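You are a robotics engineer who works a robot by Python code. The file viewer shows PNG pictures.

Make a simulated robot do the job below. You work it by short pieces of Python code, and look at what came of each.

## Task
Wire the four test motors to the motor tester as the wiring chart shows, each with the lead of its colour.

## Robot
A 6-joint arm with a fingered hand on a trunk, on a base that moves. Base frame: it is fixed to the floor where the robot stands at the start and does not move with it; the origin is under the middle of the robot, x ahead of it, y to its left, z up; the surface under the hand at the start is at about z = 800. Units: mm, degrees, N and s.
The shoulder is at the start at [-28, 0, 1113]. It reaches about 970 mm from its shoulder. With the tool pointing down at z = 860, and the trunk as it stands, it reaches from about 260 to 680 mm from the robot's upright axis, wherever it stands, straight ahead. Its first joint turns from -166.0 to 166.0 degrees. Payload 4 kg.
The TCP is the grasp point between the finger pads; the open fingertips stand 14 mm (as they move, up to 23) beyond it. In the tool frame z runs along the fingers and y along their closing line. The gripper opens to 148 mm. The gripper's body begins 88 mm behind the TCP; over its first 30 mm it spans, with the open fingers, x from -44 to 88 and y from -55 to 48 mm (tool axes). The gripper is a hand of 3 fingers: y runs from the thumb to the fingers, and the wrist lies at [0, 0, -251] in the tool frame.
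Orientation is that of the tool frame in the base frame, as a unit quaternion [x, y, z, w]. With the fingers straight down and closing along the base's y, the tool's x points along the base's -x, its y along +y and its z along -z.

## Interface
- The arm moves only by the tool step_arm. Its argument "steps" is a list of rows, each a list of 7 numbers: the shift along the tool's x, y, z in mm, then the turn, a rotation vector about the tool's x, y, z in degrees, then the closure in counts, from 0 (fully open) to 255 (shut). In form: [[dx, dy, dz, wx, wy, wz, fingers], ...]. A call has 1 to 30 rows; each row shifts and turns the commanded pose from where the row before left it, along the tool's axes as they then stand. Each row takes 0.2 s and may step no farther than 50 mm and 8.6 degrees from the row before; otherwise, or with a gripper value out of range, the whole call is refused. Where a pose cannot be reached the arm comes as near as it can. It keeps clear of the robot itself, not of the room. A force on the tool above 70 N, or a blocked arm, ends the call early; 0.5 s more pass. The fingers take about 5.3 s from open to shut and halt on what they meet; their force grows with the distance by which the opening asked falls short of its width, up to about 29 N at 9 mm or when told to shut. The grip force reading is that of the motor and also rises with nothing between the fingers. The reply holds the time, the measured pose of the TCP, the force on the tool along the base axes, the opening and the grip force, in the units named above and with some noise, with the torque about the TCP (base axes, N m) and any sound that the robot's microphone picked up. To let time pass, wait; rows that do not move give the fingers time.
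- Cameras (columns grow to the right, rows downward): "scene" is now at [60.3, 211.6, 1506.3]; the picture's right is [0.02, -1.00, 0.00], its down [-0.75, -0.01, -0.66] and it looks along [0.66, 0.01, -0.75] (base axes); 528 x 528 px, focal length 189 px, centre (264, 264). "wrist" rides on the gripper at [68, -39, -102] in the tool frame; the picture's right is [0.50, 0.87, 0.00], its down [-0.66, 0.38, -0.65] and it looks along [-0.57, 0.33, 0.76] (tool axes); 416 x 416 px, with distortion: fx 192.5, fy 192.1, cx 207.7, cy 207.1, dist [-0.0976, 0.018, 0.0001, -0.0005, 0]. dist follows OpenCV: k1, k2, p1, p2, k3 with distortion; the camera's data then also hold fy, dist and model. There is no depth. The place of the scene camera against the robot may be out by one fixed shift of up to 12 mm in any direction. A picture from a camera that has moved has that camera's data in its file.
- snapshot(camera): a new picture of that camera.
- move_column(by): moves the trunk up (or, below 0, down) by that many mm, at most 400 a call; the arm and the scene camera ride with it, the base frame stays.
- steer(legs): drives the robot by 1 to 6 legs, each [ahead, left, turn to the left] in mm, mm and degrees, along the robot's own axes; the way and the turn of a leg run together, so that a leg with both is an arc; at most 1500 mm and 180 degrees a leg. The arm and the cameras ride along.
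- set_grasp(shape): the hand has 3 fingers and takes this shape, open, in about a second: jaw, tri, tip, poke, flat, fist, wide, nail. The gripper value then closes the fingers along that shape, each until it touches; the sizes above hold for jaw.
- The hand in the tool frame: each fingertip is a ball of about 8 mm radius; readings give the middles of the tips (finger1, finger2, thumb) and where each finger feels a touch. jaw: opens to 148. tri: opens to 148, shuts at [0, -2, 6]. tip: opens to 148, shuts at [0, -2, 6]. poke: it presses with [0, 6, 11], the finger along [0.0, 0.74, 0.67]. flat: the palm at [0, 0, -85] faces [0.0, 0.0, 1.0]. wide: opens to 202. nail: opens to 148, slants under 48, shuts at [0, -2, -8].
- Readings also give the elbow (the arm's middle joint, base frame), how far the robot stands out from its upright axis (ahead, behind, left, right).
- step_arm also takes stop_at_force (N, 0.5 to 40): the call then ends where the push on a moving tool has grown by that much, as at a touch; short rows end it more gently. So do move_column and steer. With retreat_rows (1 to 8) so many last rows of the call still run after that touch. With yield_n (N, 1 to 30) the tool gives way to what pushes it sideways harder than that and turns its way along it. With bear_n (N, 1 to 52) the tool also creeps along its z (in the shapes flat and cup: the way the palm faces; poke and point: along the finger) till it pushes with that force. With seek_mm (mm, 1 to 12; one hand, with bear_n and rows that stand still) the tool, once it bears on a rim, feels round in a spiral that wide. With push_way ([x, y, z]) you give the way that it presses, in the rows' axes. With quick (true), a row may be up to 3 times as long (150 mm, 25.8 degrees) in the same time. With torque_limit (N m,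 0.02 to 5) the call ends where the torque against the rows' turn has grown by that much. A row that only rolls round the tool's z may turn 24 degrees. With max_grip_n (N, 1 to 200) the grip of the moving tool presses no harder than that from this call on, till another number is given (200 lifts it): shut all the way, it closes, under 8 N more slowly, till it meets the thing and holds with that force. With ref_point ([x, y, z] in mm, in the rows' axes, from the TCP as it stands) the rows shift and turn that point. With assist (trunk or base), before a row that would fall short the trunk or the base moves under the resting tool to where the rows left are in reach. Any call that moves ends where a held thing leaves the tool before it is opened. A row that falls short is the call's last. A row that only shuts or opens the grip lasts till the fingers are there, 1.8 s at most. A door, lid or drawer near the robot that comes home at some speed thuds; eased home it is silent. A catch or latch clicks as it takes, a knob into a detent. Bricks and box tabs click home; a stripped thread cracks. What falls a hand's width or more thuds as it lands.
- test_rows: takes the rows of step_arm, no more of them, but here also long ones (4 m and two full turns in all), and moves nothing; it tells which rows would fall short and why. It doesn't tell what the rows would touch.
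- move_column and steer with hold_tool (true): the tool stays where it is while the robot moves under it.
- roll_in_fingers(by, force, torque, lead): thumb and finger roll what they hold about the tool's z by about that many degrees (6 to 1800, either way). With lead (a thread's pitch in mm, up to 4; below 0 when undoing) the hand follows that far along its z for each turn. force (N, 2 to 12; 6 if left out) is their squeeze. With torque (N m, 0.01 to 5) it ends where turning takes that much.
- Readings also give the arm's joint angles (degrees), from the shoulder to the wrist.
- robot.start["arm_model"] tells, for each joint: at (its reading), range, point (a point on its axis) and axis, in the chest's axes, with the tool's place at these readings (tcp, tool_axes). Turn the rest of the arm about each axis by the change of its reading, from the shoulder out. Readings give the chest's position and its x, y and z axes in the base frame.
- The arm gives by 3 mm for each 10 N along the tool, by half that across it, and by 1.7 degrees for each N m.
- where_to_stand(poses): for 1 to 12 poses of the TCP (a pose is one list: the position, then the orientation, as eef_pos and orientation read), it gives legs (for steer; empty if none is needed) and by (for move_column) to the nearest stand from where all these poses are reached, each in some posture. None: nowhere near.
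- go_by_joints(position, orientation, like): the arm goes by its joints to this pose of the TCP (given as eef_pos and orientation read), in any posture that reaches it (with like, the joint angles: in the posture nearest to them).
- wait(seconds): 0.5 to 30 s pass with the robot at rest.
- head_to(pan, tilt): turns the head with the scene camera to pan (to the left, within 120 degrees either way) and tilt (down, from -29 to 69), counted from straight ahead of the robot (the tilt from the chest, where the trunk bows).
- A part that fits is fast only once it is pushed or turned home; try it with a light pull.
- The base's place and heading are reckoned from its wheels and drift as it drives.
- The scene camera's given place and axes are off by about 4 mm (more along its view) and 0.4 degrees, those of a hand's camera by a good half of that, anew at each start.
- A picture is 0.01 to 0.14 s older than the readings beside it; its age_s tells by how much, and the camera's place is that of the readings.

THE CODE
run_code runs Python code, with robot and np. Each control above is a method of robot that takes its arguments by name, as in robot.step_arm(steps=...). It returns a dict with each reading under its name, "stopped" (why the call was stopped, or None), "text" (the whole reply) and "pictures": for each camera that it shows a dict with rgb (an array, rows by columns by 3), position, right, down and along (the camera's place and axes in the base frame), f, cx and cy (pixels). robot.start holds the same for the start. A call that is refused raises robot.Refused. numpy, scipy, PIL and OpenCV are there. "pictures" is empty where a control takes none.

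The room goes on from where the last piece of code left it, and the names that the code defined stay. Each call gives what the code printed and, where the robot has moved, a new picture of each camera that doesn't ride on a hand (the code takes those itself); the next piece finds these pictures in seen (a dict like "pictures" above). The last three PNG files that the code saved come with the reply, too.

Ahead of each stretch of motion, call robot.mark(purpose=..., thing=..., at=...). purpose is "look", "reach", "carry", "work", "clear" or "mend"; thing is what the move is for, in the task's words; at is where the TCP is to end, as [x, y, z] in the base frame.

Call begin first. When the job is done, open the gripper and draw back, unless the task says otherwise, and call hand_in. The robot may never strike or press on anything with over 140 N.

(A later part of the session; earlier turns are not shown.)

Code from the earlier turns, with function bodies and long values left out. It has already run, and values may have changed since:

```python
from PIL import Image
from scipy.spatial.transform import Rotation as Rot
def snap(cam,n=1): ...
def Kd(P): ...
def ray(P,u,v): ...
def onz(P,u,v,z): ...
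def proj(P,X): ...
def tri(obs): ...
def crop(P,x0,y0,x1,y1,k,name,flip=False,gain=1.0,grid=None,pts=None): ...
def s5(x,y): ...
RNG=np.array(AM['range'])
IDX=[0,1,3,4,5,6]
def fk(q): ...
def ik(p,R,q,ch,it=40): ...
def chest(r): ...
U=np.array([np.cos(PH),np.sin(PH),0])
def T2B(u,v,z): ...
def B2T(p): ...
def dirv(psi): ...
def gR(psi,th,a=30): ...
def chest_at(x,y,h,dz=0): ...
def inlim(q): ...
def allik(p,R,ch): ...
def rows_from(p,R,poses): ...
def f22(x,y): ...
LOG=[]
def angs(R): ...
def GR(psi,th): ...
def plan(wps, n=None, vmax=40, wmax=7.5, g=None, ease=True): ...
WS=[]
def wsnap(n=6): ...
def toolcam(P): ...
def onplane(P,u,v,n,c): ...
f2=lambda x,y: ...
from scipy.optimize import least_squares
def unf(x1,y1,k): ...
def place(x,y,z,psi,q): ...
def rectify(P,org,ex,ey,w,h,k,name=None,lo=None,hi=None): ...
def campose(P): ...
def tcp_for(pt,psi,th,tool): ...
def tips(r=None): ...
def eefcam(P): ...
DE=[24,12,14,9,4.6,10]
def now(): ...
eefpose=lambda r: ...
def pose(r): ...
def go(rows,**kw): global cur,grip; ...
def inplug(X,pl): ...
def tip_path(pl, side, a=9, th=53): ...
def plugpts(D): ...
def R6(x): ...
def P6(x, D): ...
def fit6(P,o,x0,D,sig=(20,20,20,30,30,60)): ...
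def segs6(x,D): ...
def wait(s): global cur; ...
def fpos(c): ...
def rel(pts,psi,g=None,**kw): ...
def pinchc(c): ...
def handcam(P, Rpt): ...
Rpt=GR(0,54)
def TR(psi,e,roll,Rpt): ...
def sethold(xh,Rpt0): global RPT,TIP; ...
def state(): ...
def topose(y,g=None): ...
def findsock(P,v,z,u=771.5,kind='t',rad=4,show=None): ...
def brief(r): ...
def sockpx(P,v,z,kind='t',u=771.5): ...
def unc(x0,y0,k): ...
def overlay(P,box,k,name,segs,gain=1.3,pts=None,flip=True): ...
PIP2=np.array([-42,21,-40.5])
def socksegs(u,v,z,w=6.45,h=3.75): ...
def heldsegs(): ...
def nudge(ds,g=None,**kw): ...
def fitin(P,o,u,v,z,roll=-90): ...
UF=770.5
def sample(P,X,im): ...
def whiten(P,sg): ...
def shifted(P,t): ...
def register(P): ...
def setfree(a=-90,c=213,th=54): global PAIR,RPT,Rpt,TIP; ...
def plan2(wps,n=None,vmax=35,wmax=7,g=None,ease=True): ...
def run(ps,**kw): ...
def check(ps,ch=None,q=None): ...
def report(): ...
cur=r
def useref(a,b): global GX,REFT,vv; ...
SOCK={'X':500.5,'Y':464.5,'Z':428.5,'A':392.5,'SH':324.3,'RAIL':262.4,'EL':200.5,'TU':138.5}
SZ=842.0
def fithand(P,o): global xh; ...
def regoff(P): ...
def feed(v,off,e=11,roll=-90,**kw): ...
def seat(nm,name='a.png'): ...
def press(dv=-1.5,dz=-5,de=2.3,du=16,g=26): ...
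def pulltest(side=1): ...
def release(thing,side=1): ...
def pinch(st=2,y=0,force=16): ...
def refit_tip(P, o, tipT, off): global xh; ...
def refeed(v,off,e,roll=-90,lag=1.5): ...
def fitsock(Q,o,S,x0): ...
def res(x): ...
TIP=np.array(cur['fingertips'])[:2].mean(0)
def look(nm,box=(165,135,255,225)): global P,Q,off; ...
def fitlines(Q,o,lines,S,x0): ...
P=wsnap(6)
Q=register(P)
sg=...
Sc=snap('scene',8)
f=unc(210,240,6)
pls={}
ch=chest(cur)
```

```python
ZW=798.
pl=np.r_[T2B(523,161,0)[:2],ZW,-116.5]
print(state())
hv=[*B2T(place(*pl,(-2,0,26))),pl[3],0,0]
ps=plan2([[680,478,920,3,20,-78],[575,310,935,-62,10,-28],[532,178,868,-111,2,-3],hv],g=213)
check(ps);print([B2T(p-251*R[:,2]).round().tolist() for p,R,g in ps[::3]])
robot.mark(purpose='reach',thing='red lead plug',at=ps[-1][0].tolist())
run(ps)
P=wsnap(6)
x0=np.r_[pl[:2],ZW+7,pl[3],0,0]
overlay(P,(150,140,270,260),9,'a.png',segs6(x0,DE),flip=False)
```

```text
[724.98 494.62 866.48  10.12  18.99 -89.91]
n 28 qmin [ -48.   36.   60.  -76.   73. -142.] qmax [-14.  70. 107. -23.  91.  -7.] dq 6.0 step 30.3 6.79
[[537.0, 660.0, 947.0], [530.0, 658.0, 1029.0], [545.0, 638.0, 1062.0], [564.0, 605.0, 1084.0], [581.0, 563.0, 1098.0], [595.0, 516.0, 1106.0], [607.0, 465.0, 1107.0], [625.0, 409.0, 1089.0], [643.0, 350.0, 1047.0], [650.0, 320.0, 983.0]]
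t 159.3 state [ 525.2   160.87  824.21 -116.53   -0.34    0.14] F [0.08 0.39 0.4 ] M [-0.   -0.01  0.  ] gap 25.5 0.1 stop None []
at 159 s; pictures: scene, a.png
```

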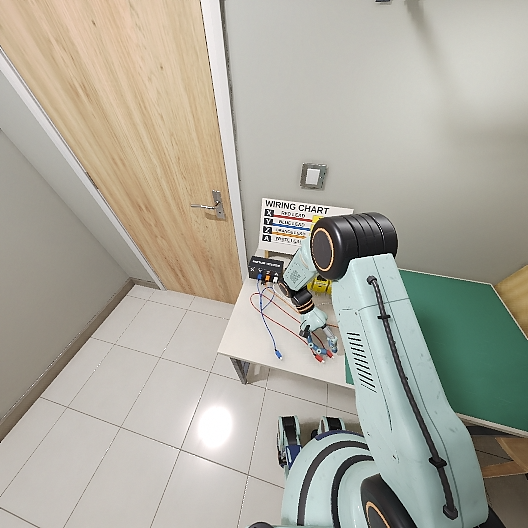

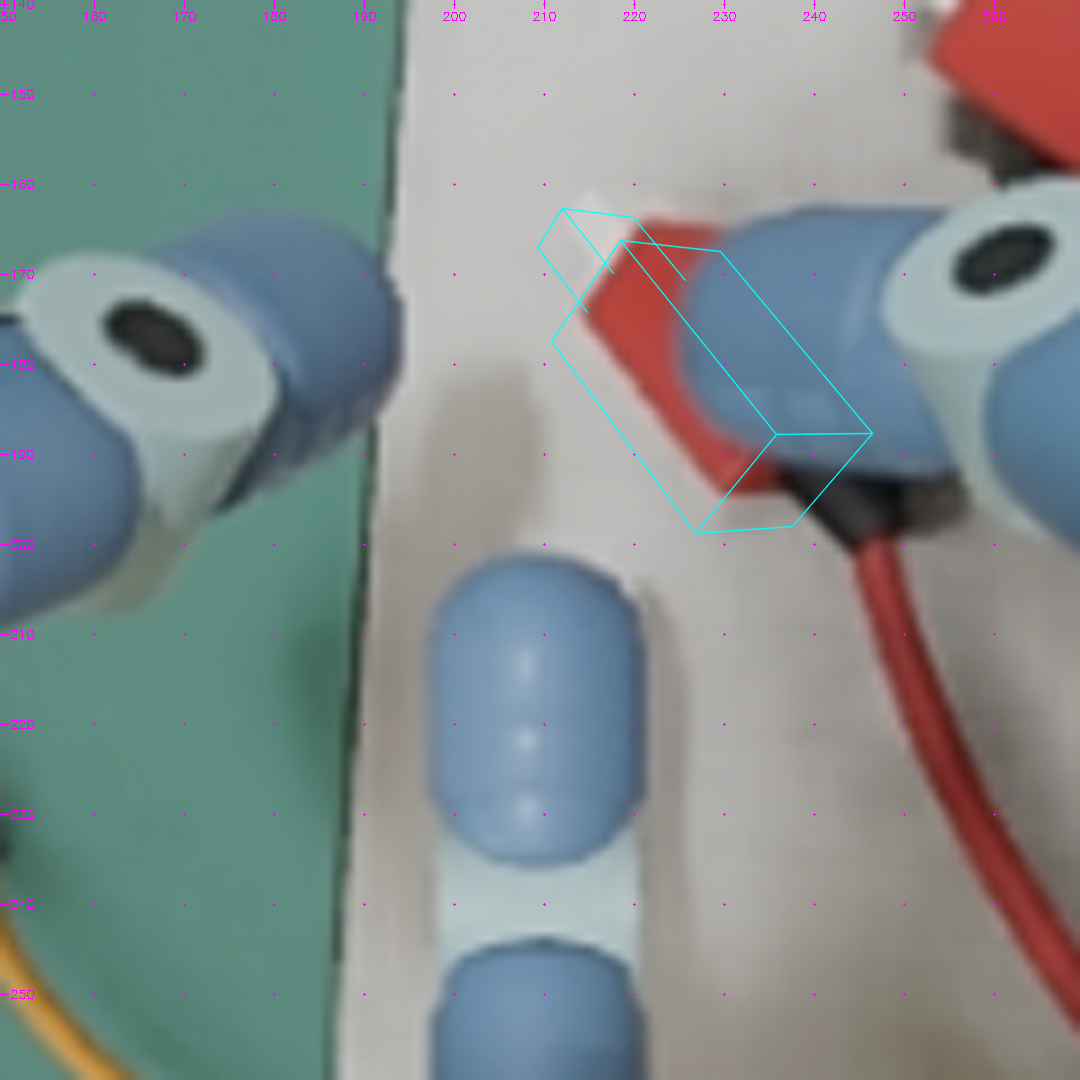

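```python
f=unc(150,140,9)
o={'bFL':f(580,315),'tFL':f(641,218),'bRL':f(727,495),'rel':f(875,540)}
x=fit6(P,o,x0,DE,sig=(20,20,.5,10,.5,1));pl=np.r_[x[:2],ZW,x[3]];print(B2T(x[:3]));Pa,oa=P,o
ps=[topose([*B2T(place(*pl,(a,0,z))),pl[3],0,0],213) for a,z in[(-1,22),(0,17),(0,14)]]
check(ps);run(ps)
P=wsnap(6)
overlay(P,(170,140,260,230),12,'a.png',segs6(x,DE),flip=False)
```

```text
fit [ 474.76  265.51  804.86 -125.76   -0.76   17.92] sd [0.23 0.41 0.47 0.69 0.46 0.85] maxres 7.198595256986238
[519.59 160.99 804.86]
n 3 qmin [-10.  48. 103. -17.  73.  -6.] qmax [-10.  49. 103. -17.  74.  -5.] dq 1.0 step 6.6 9.24
Traceback (most recent call last):
  File "code111", line 5, in <module>
    check(ps);run(ps)
    ~~~~~^^^^
  File "code63", line 10, in check
    assert not bad and ms[0]<50 and ms[1]<8.6
           ^^^^^^^^^^^^^^^^^^^^^^^^^^^^^^^^^^
AssertionError
at 159 s; pictures: none, as the robot has not moved
```

```python
o={'tFL':f(580,315),'tFR':f(641,218),'tRL':f(727,495),'rel':f(875,540)}
x=fit6(P,o,x0,DE,sig=(20,20,.5,10,.5,1));pl=np.r_[x[:2],ZW,x[3]];print(B2T(x[:3]));Pa,oa=P,o
assert abs(x[3]+116.5)<5
ps=[topose([*B2T(place(*pl,(a,0,z))),pl[3],0,0],213) for a,z in[(-2,22),(-.5,17),(0,14)]]
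check(ps);run(ps)
P=wsnap(6)
overlay(P,(170,140,260,230),12,'a.png',segs6(x,DE),flip=False)
```

```text
fit [ 474.9   267.67  804.4  -115.6     0.38   -0.15] sd [0.22 0.4  0.47 0.69 0.47 0.96] maxres 1.024600652049969
[520.18 163.09 804.4 ]
n 3 qmin [-14.  47. 106. -23.  71.  -7.] qmax [-14.  48. 106. -23.  72.  -6.] dq 1.0 step 6.8 1.00
t 160.1 state [ 519.6   165.29  811.76 -115.44    0.31   -0.02] F [-0.59 -0.39 -0.4 ] M [-0.02  0.    0.01] gap 25.5 0.0 stop None []
at 160 s; pictures: scene, a.png
```

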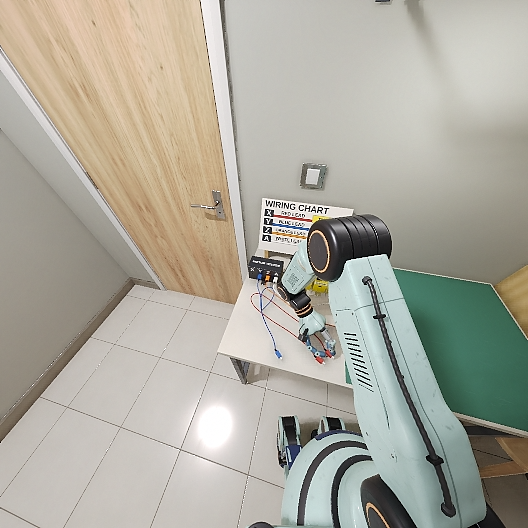

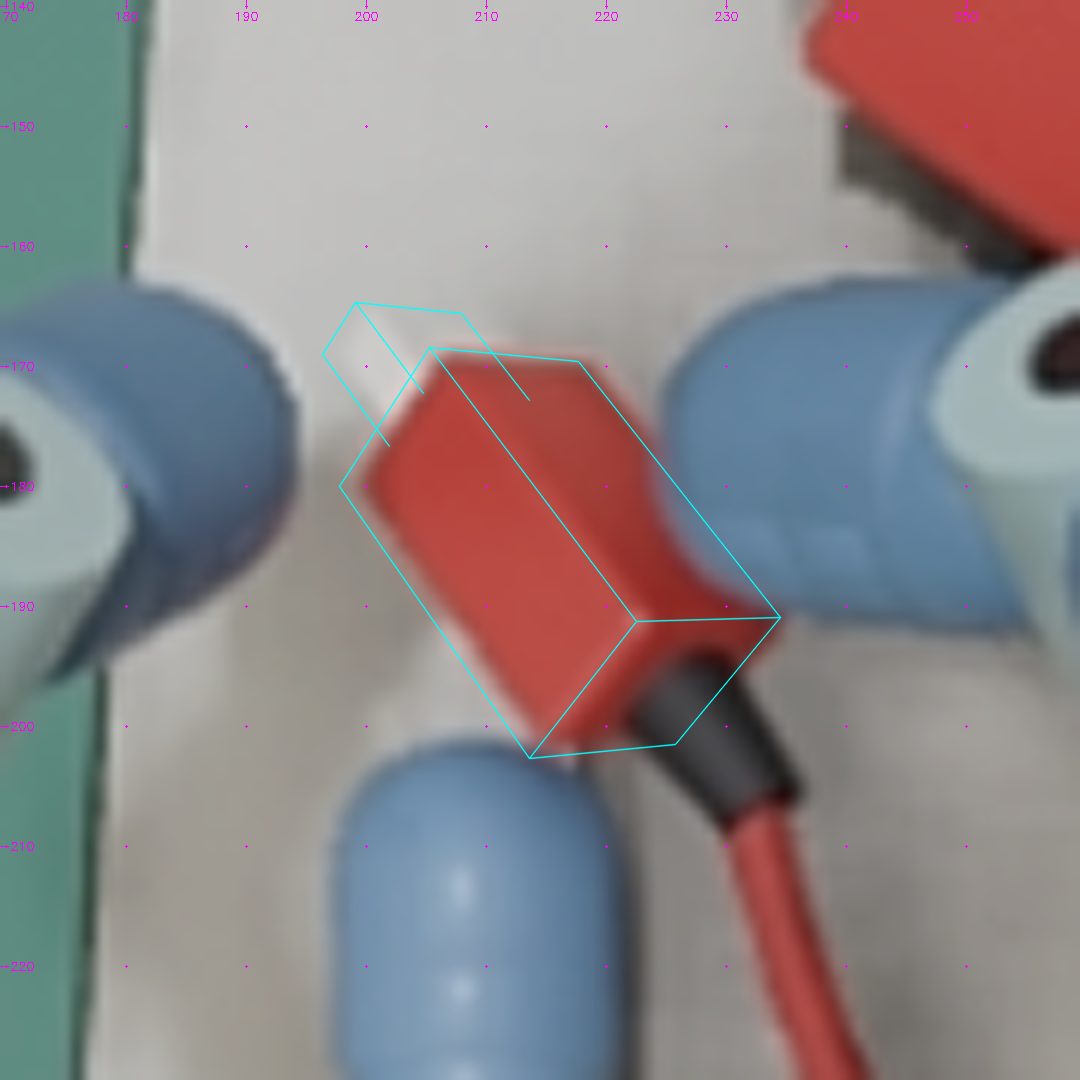

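```python
f=unc(170,140,12)
o={'tFL':f(354,486),'tFR':f(440,349),'tRL':f(540,755),'tRR':f(640,624),'bFR':f(590,357),'bRR':f(787,626),'rel':f(760,815)}
def fit2(obs,x0,D=DE,sig=(20,20,20,10,1,2)):
    def res(x):
        M=P6(x,D);return np.r_[np.concatenate([proj(P,M[k])[0]-v for P,o in obs for k,v in o.items()])/.4,(x-x0)/sig]
    s=least_squares(res,x0);print('fit',B2T(s.x[:3]),s.x[3:],'sd',np.sqrt(np.diag(np.linalg.inv(s.jac.T@s.jac))),'maxres',np.abs(s.fun[:-6]).max()*.4);return s.x
xa=fit2([(Pa,oa),(P,o)],x0);xb=fit2([(P,o)],x0);xc=fit2([(P,o)],x0,sig=(20,20,.2,10,1,2))
for r in LOG[:60]:
    p,R=pose(r)
    if p[2]<830 and r['time_s']>40: print(r['time_s'],B2T(p+R@TIP).round(1),Rot.from_matrix(R@RPT.T).as_euler('ZYX',degrees=True).round(),r['force'],r['finger_force'],r['fingertips'],r['stopped'])
```

```text
fit [520.51 161.72 802.12] [-116.68    0.09   -1.07] sd [0.28 0.69 0.89 0.57 0.68 0.98] maxres 1.1290934922990346
fit [520.37 163.26 803.68] [-116.54    0.36   -0.8 ] sd [0.36 0.88 1.09 0.67 0.71 1.04] maxres 0.5035495374585537
fit [520.19 164.33 804.96] [-116.17    0.8    -0.66] sd [0.15 0.22 0.2  0.58 0.6  1.02] maxres 0.5329137699694968
41.1 [ 931.1 -158.5  809.4] [-39.   0.  -0.] [-1.2, 0.0, -0.3] 13.9 [[11.6, 3.0, 1.7], [-10.7, 1.4, 3.4], [-0.1, -7.4, -0.2]] None
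77.0 [ 587.1 -148.5  808.7] [165.   0.  -0.] [0.0, 0.4, -0.5] 16.0 [[11.1, 2.1, 3.4], [-11.9, 3.3, 3.3], [0.3, -7.0, 1.5]] None
113.2 [515.1 308.1 806. ] [-131.    0.    0.] [-0.6, -0.8, 2.0] 0.0 [[16.1, 9.2, 6.0], [-15.6, 9.4, 5.6], [0.6, -18.6, 6.4]] stopped in row 7: the force on the tool changed by as much as was asked; the commanded pose now lies on the row's line, as far along as the tool got
114.9 [515.1 308.2 805.7] [-131.    0.    0.] [0.4, 0.0, 0.8] 10.8 [[11.3, 5.1, 5.9], [-11.7, 4.8, 6.5], [0.1, -6.2, 5.3]] None
at 160 s; pictures: none, as the robot has not moved
```

```python
def pinch2(st=1,z0=7,force=15):
    s=state();psi=pl[3]+360*round((s[3]-pl[3])/360)
    ps=[topose([*B2T(place(*pl,(st,0,z0+z))),psi,0,0],c) for z,c in[(3.5,213),(1.6,216),(.6,222),(0,228),(0,255),(0,255)]]
    check(ps);r=run(ps,max_grip_n=force);report();print(r['fingertips']);return r
pl=np.r_[xb[:2],ZW,xb[3]]
r=pinch2(1,6.8)
P=wsnap(6)
overlay(P,(170,140,260,230),12,'a.png',segs6(xb,DE),flip=False)
```

```text
n 6 qmin [-14.  49. 105. -23.  71.  -6.] qmax [-14.  50. 105. -23.  71.  -6.] dq 0.0 step 4.4 1.14
t 162.2 state [ 519.76  161.38  805.14 -116.47    0.09   -0.4 ] F [-0.15  0.16  0.26] M [ 0.01 -0.01 -0.03] gap 20.0 15.2 stop None []
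tips [[3.5, -10.7, 13.8], [4.0, 10.5, 15.3], [8.9, 0.7, 25.4]] F [ 0.   0.  -0.1]
  touch 0 [ 3.  -5.5 14.3] rel [-0.6  5.2  0.5]
  touch 1 [ 4.4  5.3 15.2] rel [ 0.4 -5.2 -0.1]
  touch 2 [ 8.3  0.4 19.2] rel [-0.5 -0.3 -6.2]
[[11.4, 3.8, 3.1], [-9.8, 2.2, 2.5], [0.1, -8.8, 0.5]]
at 162 s; pictures: scene, a.png
```

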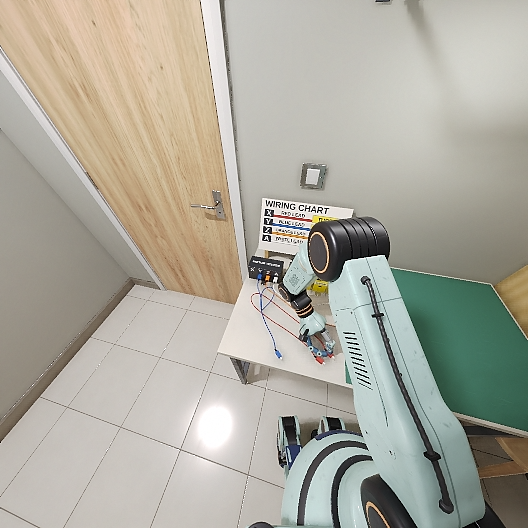

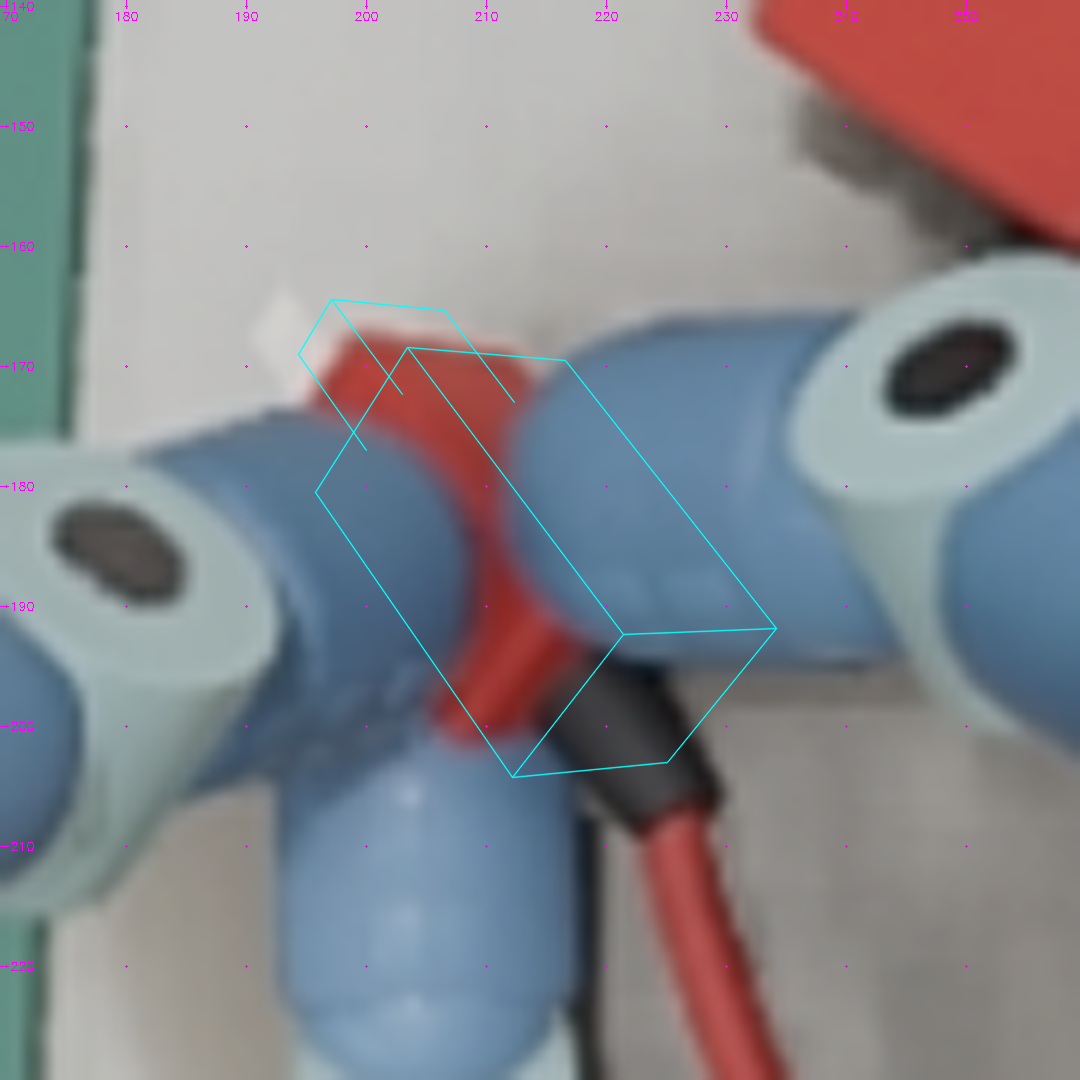

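```python
f=unc(170,140,12)
o={'tFR':f(347,331),'bFR':f(532,360),'tRL':f(448,750),'tRR':f(552,620),'rel':f(675,822),'mR':f(284,288),'mL':f(250,332)}
fithand(P,o);print('touch',[(Rpt@t).round(1) for t in cur['touch']],state())
overlay(P,(170,140,260,230),12,'a.png',heldsegs(),flip=False)
s=state()
def pipz(y): p,R,g=topose(y);return B2T(p+R@PIP2)
for e in (8,10,12): print(e,pipz([UF,SOCK['X'],SZ,12,e,-90]))
```

```text
fit [-3.03 -1.71 -6.91  1.04  4.15  0.04] sd [0.25 0.19 0.37 0.42 0.53 0.86] maxres 1.2098220832114919
touch [array([-0.3, -6.2, -4.3]), array([ 1.1,  4.6, -3.4]), array([ 5.1, -0.4,  0.7])] [ 499.43  137.57  807.25 -115.45    4.25   -0.36]
8 [689.88 511.18 808.41]
10 [688.76 511.18 811.25]
12 [687.73 511.18 814.12]
at 162 s; pictures: a.png
```

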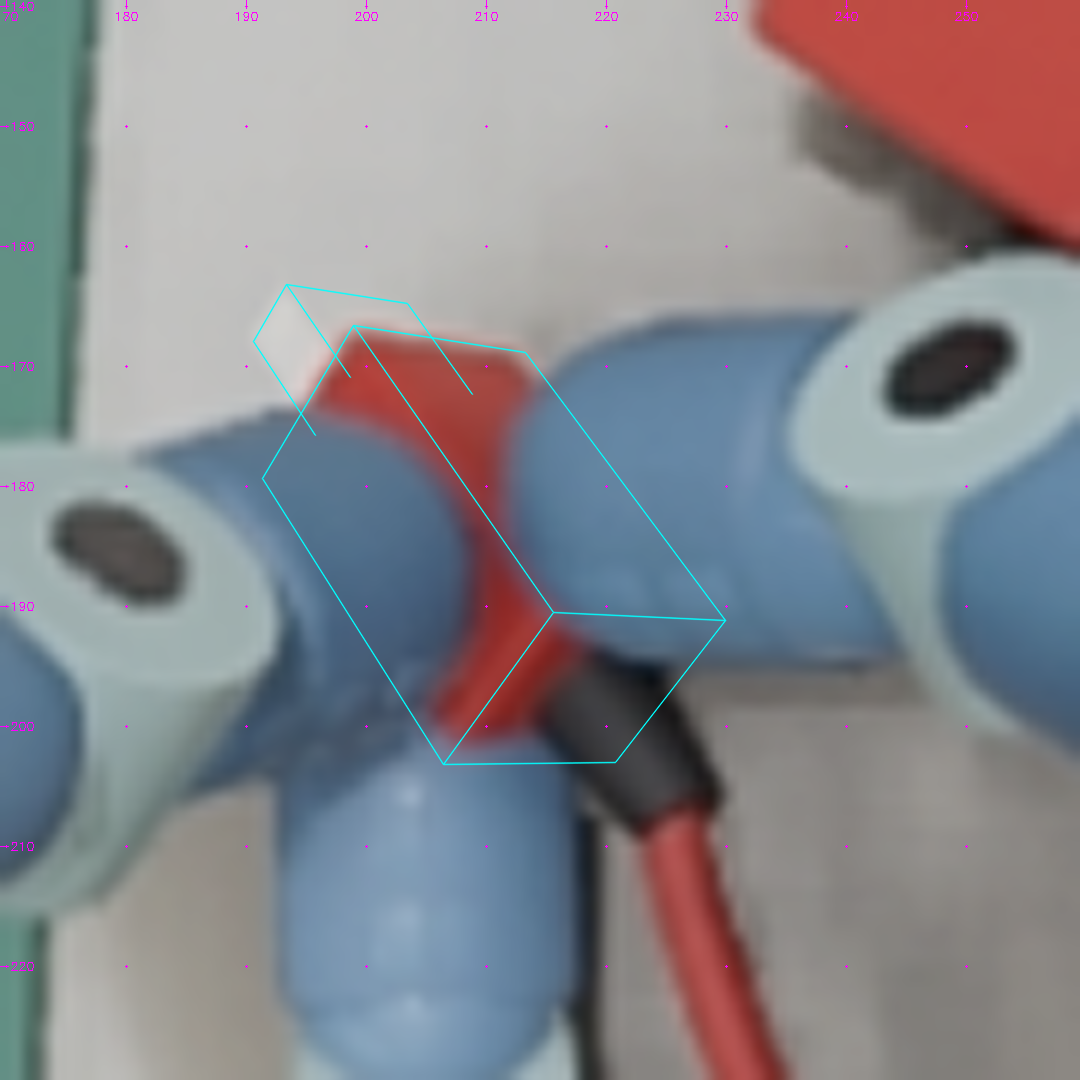

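```python
ps=plan2([[503,145,840,-113,6,-2],[570,250,950,-70,12,-25],[680,430,935,-10,18,-72],[745,498,866,11,15,-89],[UF-8,502.3,SZ+2.6,12,10.5,-90]],g=255)
check(ps);print([B2T(p-251*R[:,2]).round().tolist() for p,R,g in ps[::3]],min(B2T(p+R@PIP2)[2] for p,R,g in ps))
robot.mark(purpose='carry',thing='red lead plug to tester socket X',at=topose([UF+9,SOCK['X'],SZ,12,10,-90])[0].tolist())
run(ps,max_grip_n=17)
P=wsnap(6);Q=register(P);off=B2T(Q['position']-P['position']);S=np.array([UF,SOCK['X'],SZ])
overlay(P,(165,135,255,225),12,'a.png',heldsegs()+socksegs(*(S-off)),flip=False)
overlay(P,(0,0,416,416),2.5,'b.png',[],flip=False,gain=1.1)
print(cur['fingertips'],findsock(Q,SOCK['X'],SZ,UF))
```

```text
n 29 qmin [ -49.   34.   62.  -88.   71. -133.] qmax [-14.  75. 108. -22.  94.  -8.] dq 6.0 step 33.2 6.76
[[645.0, 320.0, 978.0], [632.0, 365.0, 1064.0], [617.0, 421.0, 1109.0], [603.0, 473.0, 1122.0], [590.0, 523.0, 1114.0], [574.0, 568.0, 1100.0], [553.0, 607.0, 1079.0], [530.0, 634.0, 1051.0], [508.0, 644.0, 999.0], [517.0, 642.0, 903.0]] 814.561167155246
t 168.4 state [763.71 501.6  844.54  11.72  10.27 -90.48] F [0.84 0.13 0.9 ] M [0.01 0.03 0.  ] gap 19.7 16.8 stop None []
reg [ 0.38 -1.08 -1.61] rms 0.032
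[[11.4, 3.8, 3.1], [-10.8, 2.5, 2.4], [0.1, -8.8, 0.5]] (np.float64(500.0), np.float64(842.125), np.float32(0.40211672))
at 169 s; pictures: scene, a.png, b.png
```

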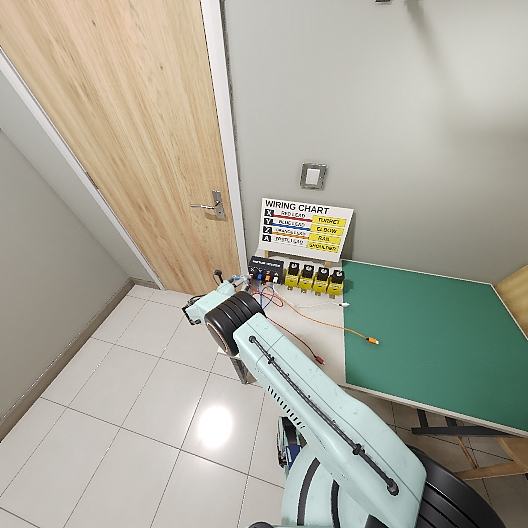

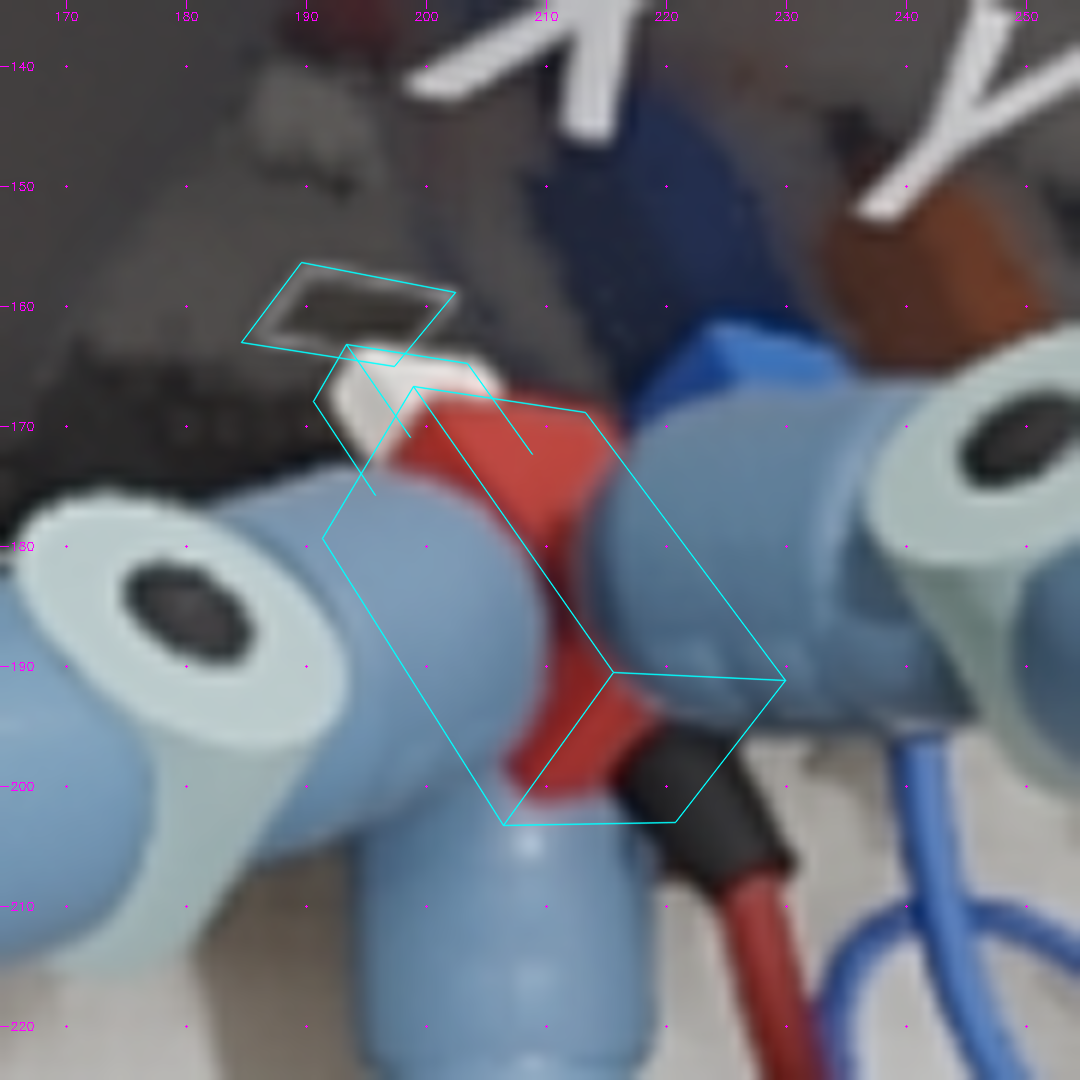

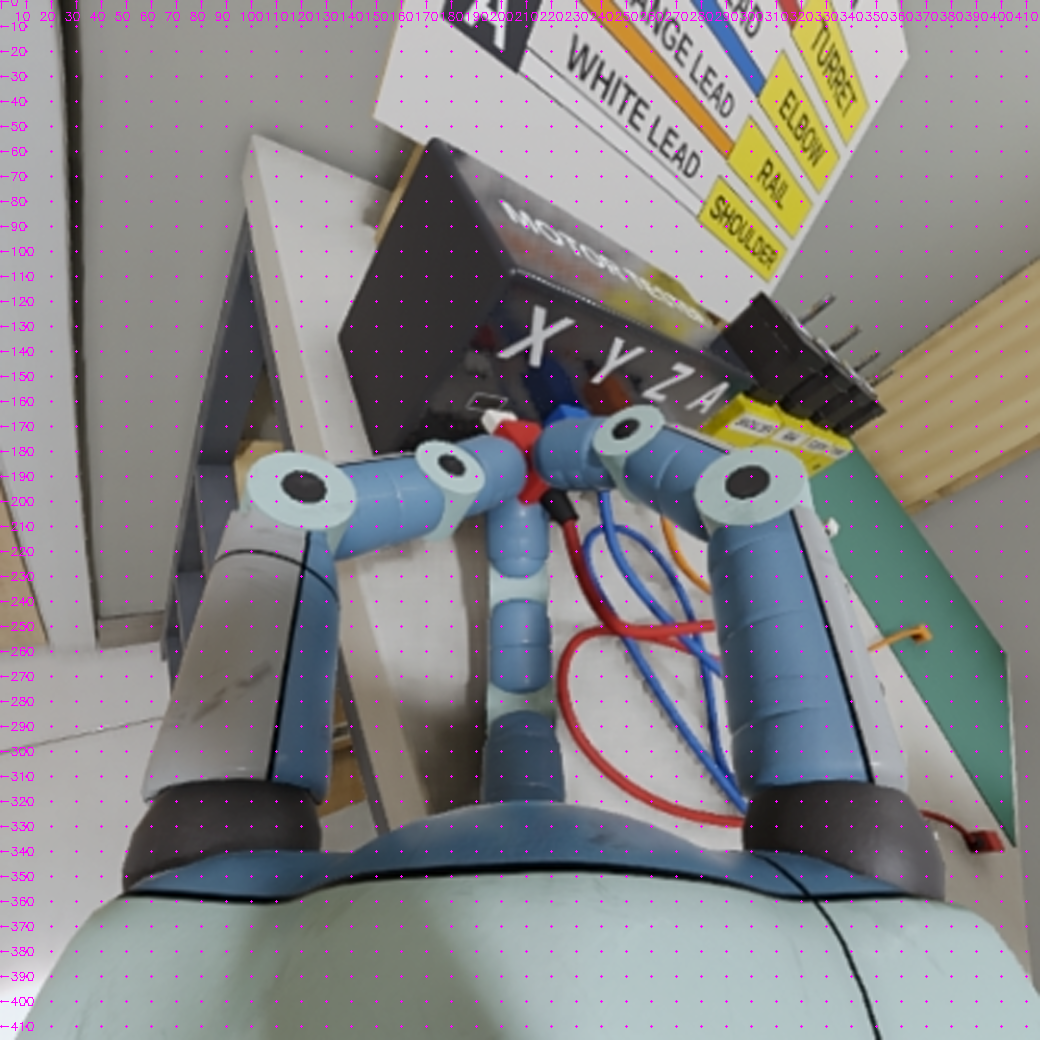

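```python
f=unc(165,135,12)
o={'mR':f(358,346),'mL':f(327,398),'nR':f(483,356),'tFR':f(430,391),'bFR':f(600,396),'tRL':f(520,808),'tRR':f(620,678),'rel':f(752,882)}
fithand(P,o);print('touch',[(Rpt@t).round(1) for t in cur['touch']],state(),state()[:3]+off-S)
def mir(X,u):
    t=B2T(X);t[0]=2*u-t[0];return T2B(*t)
hs=heldsegs()
overlay(P,(165,120,245,200),13,'a.png',hs+socksegs(*(S-off))+[(mir(a,UF-off[0]),mir(b,UF-off[0])) for a,b in hs],flip=False,gain=1.8)
crop(P,165,110,225,170,16,'b.png',gain=2.0,grid=10)
```

```text
fit [-2.34 -1.26 -9.05  0.19  3.49 -1.76] sd [0.25 0.19 0.37 0.39 0.48 0.82] maxres 1.0631634411432742
touch [array([-0.6, -6.6, -4.7]), array([ 1.1,  4.6, -4.5]), array([ 6.3, -0.2,  0.4])] [764.54 499.9  844.46  12.4    9.43 -92.11] [-5.57 -1.68  0.84]
at 169 s; pictures: a.png, b.png
```

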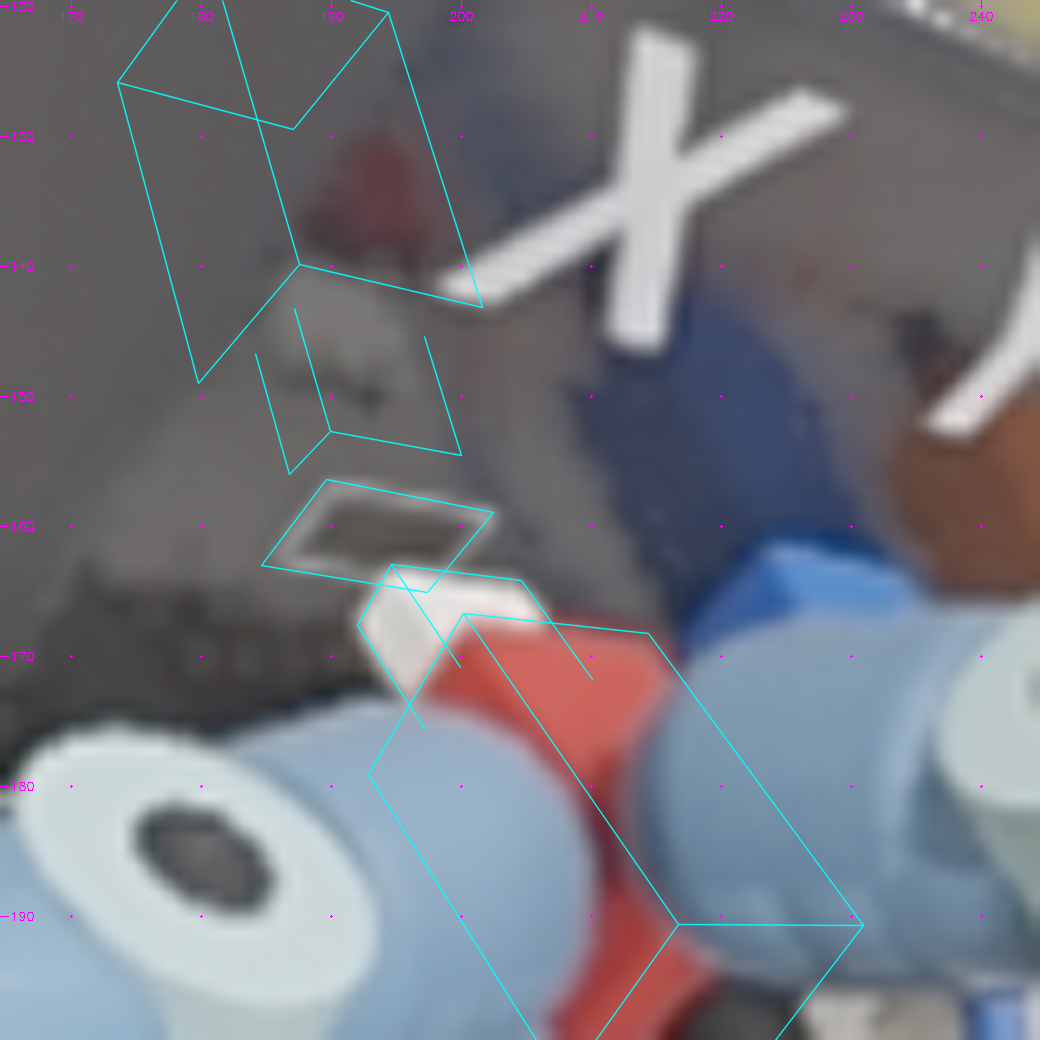

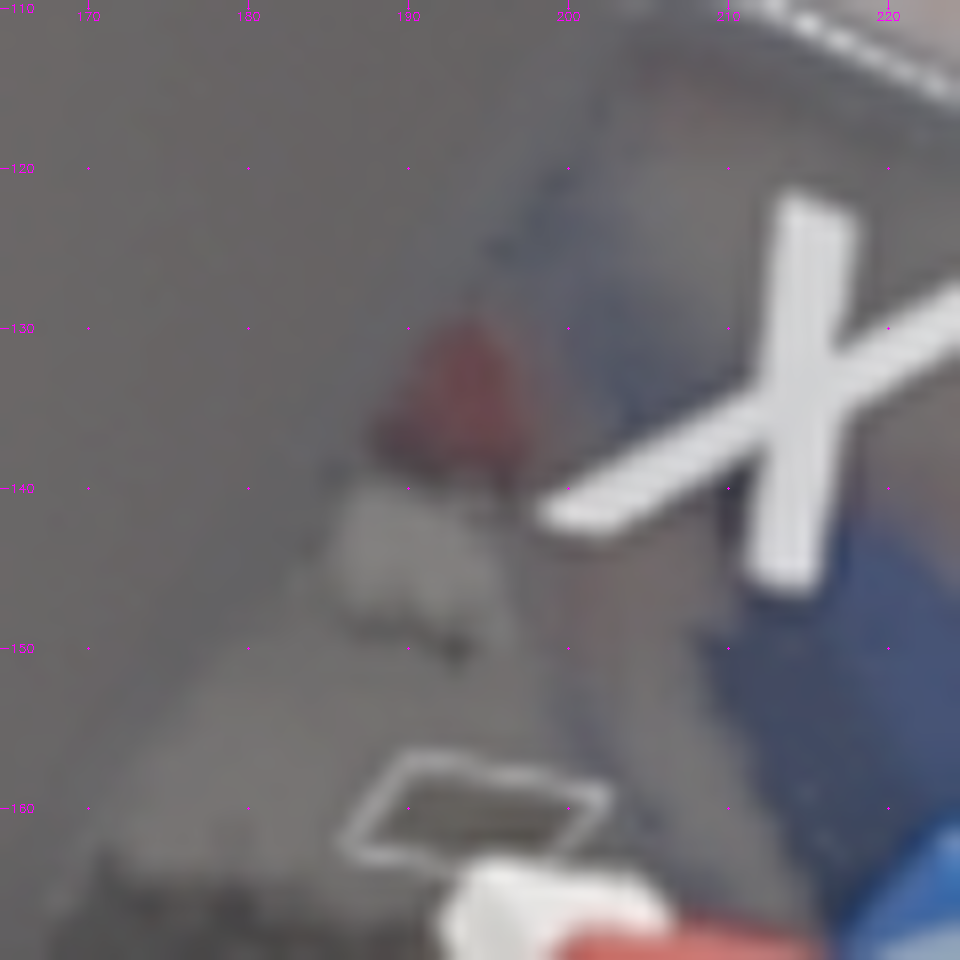

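```python
print([(i,w['r']['time_s']) for i,w in enumerate(WS)])
idx=[i for i,w in enumerate(WS) if w['r']['time_s'] in (89.2,90.9,124.0,126.0,127.7)]
ims=[]
for i in idx[:6]:
    crop(WS[i],175,130,225,185,10,'t.png',gain=1.8,grid=10);ims.append(np.array(Image.open('t.png')))
while len(ims)<6: ims.append(ims[0]*0)
Image.fromarray(np.vstack([np.hstack(ims[:3]),np.hstack(ims[3:])])).save('a.png');print(idx)
```

```text
[(0, 6.8), (1, 6.8), (2, 10.1), (3, 10.6), (4, 12.6), (5, 13.9), (6, 15.1), (7, 16.7), (8, 18.2), (9, 20.1), (10, 21.7), (11, 23.1), (12, 25.4), (13, 27.1), (14, 29.0), (15, 30.4), (16, 32.7), (17, 33.9), (18, 34.8), (19, 35.8), (20, 38.3), (21, 39.7), (22, 41.1), (23, 43.6), (24, 49.5), (25, 51.2), (26, 52.5), (27, 54.7), (28, 56.1), (29, 57.6), (30, 59.1), (31, 60.2), (32, 61.6), (33, 62.8), (34, 66.5), (35, 74.1), (36, 75.4), (37, 77.0), (38, 87.0), (39, 89.2), (40, 90.9), (41, 92.7), (42, 93.8), (43, 96.7), (44, 100.4), (45, 101.3), (46, 105.5), (47, 111.1), (48, 114.9), (49, 116.2), (50, 122.3), (51, 124.0), (52, 126.0), (53, 127.7), (54, 129.6), (55, 129.6), (56, 129.6), (57, 131.0), (58, 132.7), (59, 134.2), (60, 135.7), (61, 137.4), (62, 140.1), (63, 141.9), (64, 144.7), (65, 145.8), (66, 147.1), (67, 149.2), (68, 150.5), (69, 153.3), (70, 159.3), (71, 160.1), (72, 162.2), (73, 168.4)]
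[39, 40, 51, 52, 53]
at 169 s; pictures: t.png, a.png
```

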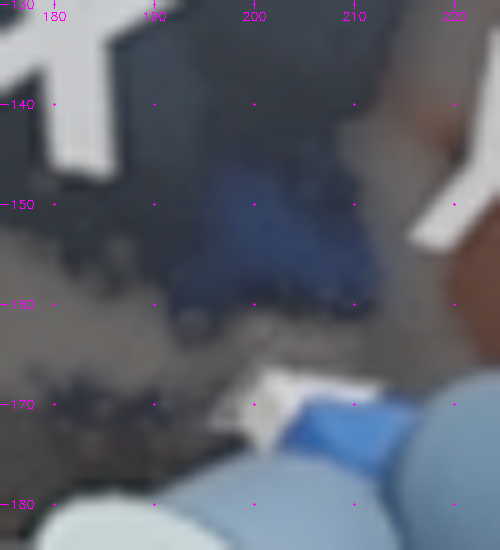

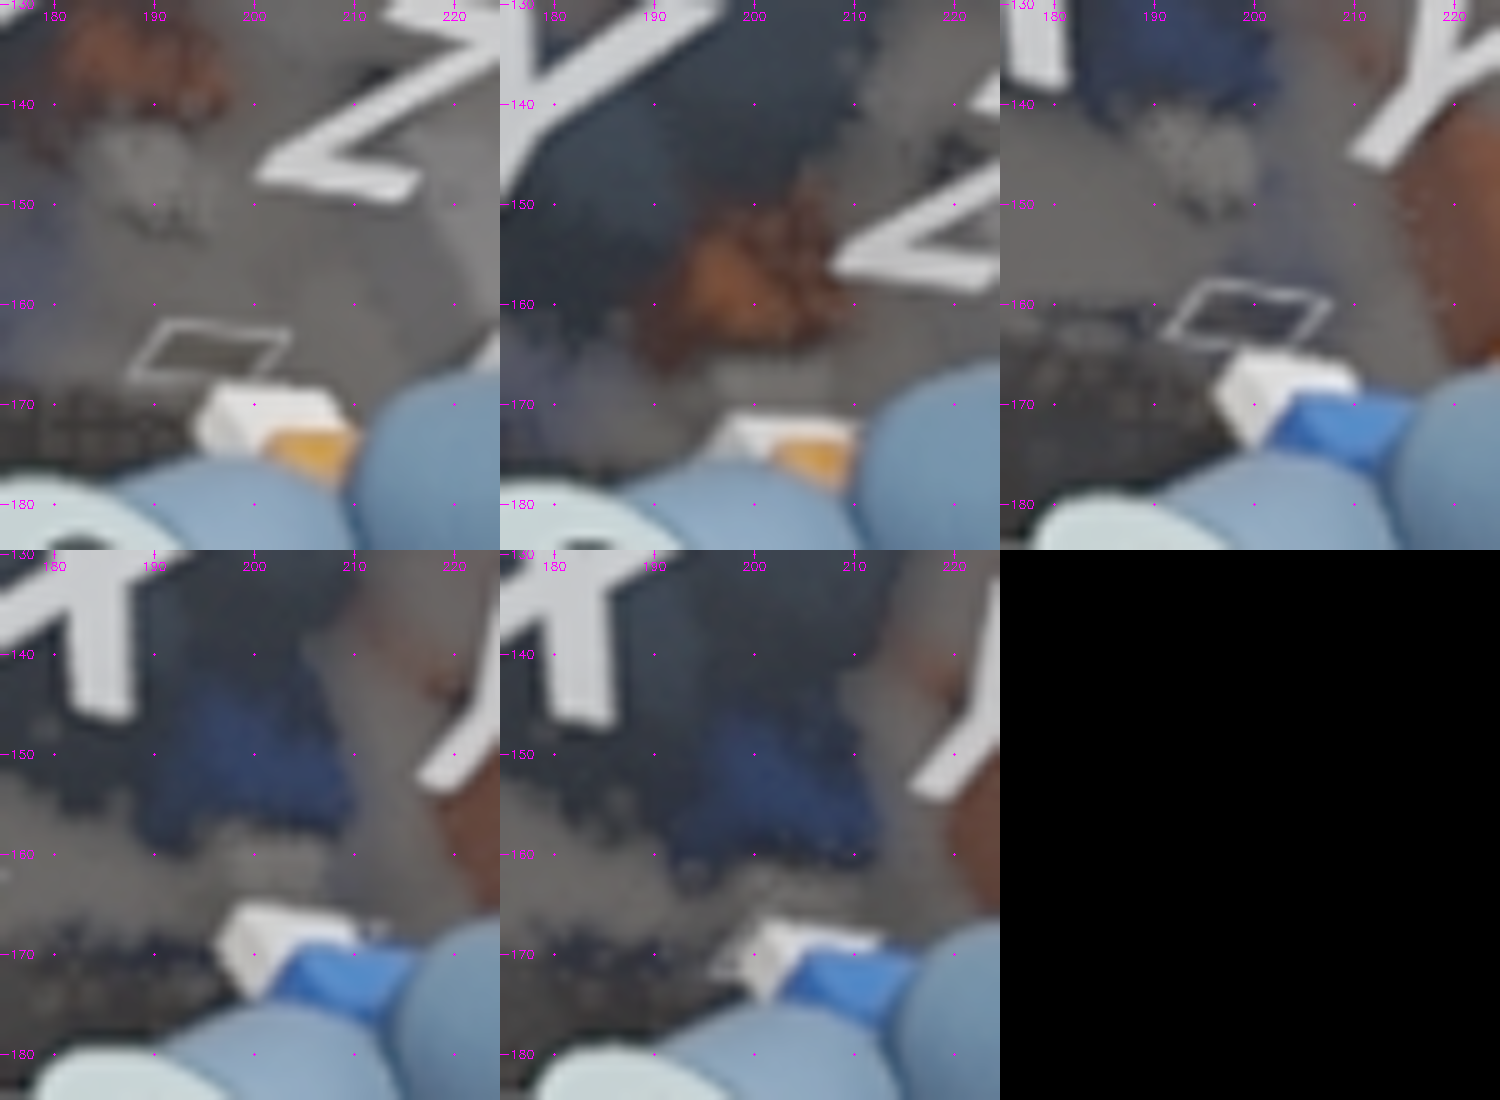

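```python
du=B2T(register(WS[52])['position']-register(WS[51])['position']);print(du)
p,R=pose(cur);tp=proj(P,p+R@TIP)[0]
tipT=B2T(onplane(Q,*tp,U,UF-7.7));print(tipT-S)
refit_tip(P,o,tipT,off);print(pipz([UF,SOCK['X'],SZ-off[2],12,10,-90]))
```

```text
reg [ 0.22 -0.57 -0.87] rms 0.026
reg [-0.17  0.54 -0.44] rms 0.026
[ 8.64  0.71 -3.53]
[-7.7   0.74  2.86]
[-3.92 -2.81 -6.69  0.37  4.28 -2.12] [763.06 501.71 846.15  11.6    9.6  -92.61] [ 0.65 -0.61 -0.32]
[689.09 512.58 812.63]
at 169 s; pictures: none, as the robot has not moved
```

```python
r=feed(SOCK['X']-.5,off+[-.6,0,.2],e=9)
off=seat('X');print(cur['fingertips'])
```

```text
t 170.2 state [773.71 500.84 842.46  11.98   8.91 -89.49] F [-3.9  -1.01  0.4 ] M [ 0.    0.   -0.07] gap 20.0 16.5 stop None []
reg [ 0.46 -0.74 -1.15] rms 0.054
tip-socket [ 3.68 -0.4  -0.69] pip [692.93 513.34 810.04]
[[12.5, 4.3, 2.3], [-10.8, 2.5, 2.4], [0.2, -8.3, 0.9]]
at 170 s; pictures: scene, a.png
```

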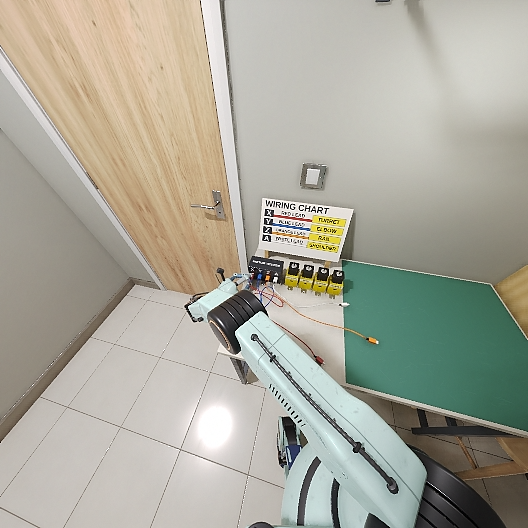

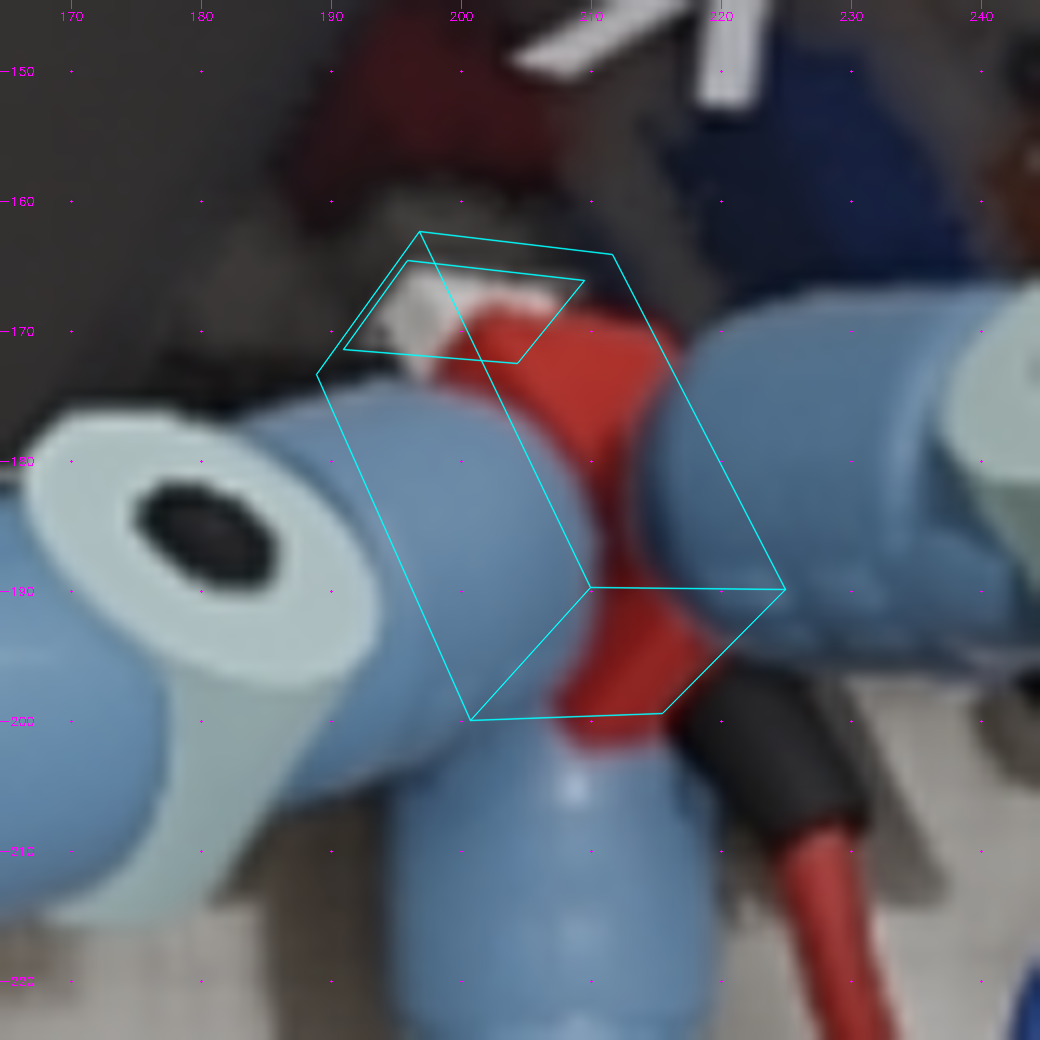

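```python
robot.mark(purpose='work',thing='red lead plug into tester socket X',at=(pose(cur)[0]+T2B(10,0,-4)).tolist())
def tipcentre():
    global TIP,RPT
    TIP=np.array(cur['fingertips'])[PAIR].mean(0);RPT=Rpt
tipcentre();s=state();rel=s[:3]+off-S;print(s,rel)
dz=-rel[2]-.2
print(pipz(s+[4,0,dz,0,3,0]))
r=nudge([(.8,0,dz*.35,0,1),(2,0,dz*.7,0,2),(3.3,0,dz*.95,0,2.8),(4.5,0,dz,0,3)])
look('X')
```

```text
[744.42 503.77 845.23  16.28   8.32 -86.71] [-25.61   2.53   2.08]
[695.16 513.21 810.46]
t 171.5 state [745.78 503.77 843.8   16.24  11.   -87.24] F [-10.23  -0.99   2.7 ] M [-0.03 -0.   -0.07] gap 20.9 16.6 stop None []
reg [ 0.26  0.06 -0.94] rms 0.059
[[-22.7, 2.2, 12.4], [-26.0, 3.9, -10.6], [-21.2, 13.0, -0.5]] [[12.5, 4.3, 2.3], [-10.7, 2.9, 2.9], [-0.2, -6.6, 0.2]] [[6.6, 5.1, 2.3], [-4.8, 3.9, 1.4], [-0.7, -2.3, 3.2]]
at 172 s; pictures: scene, a.png
```

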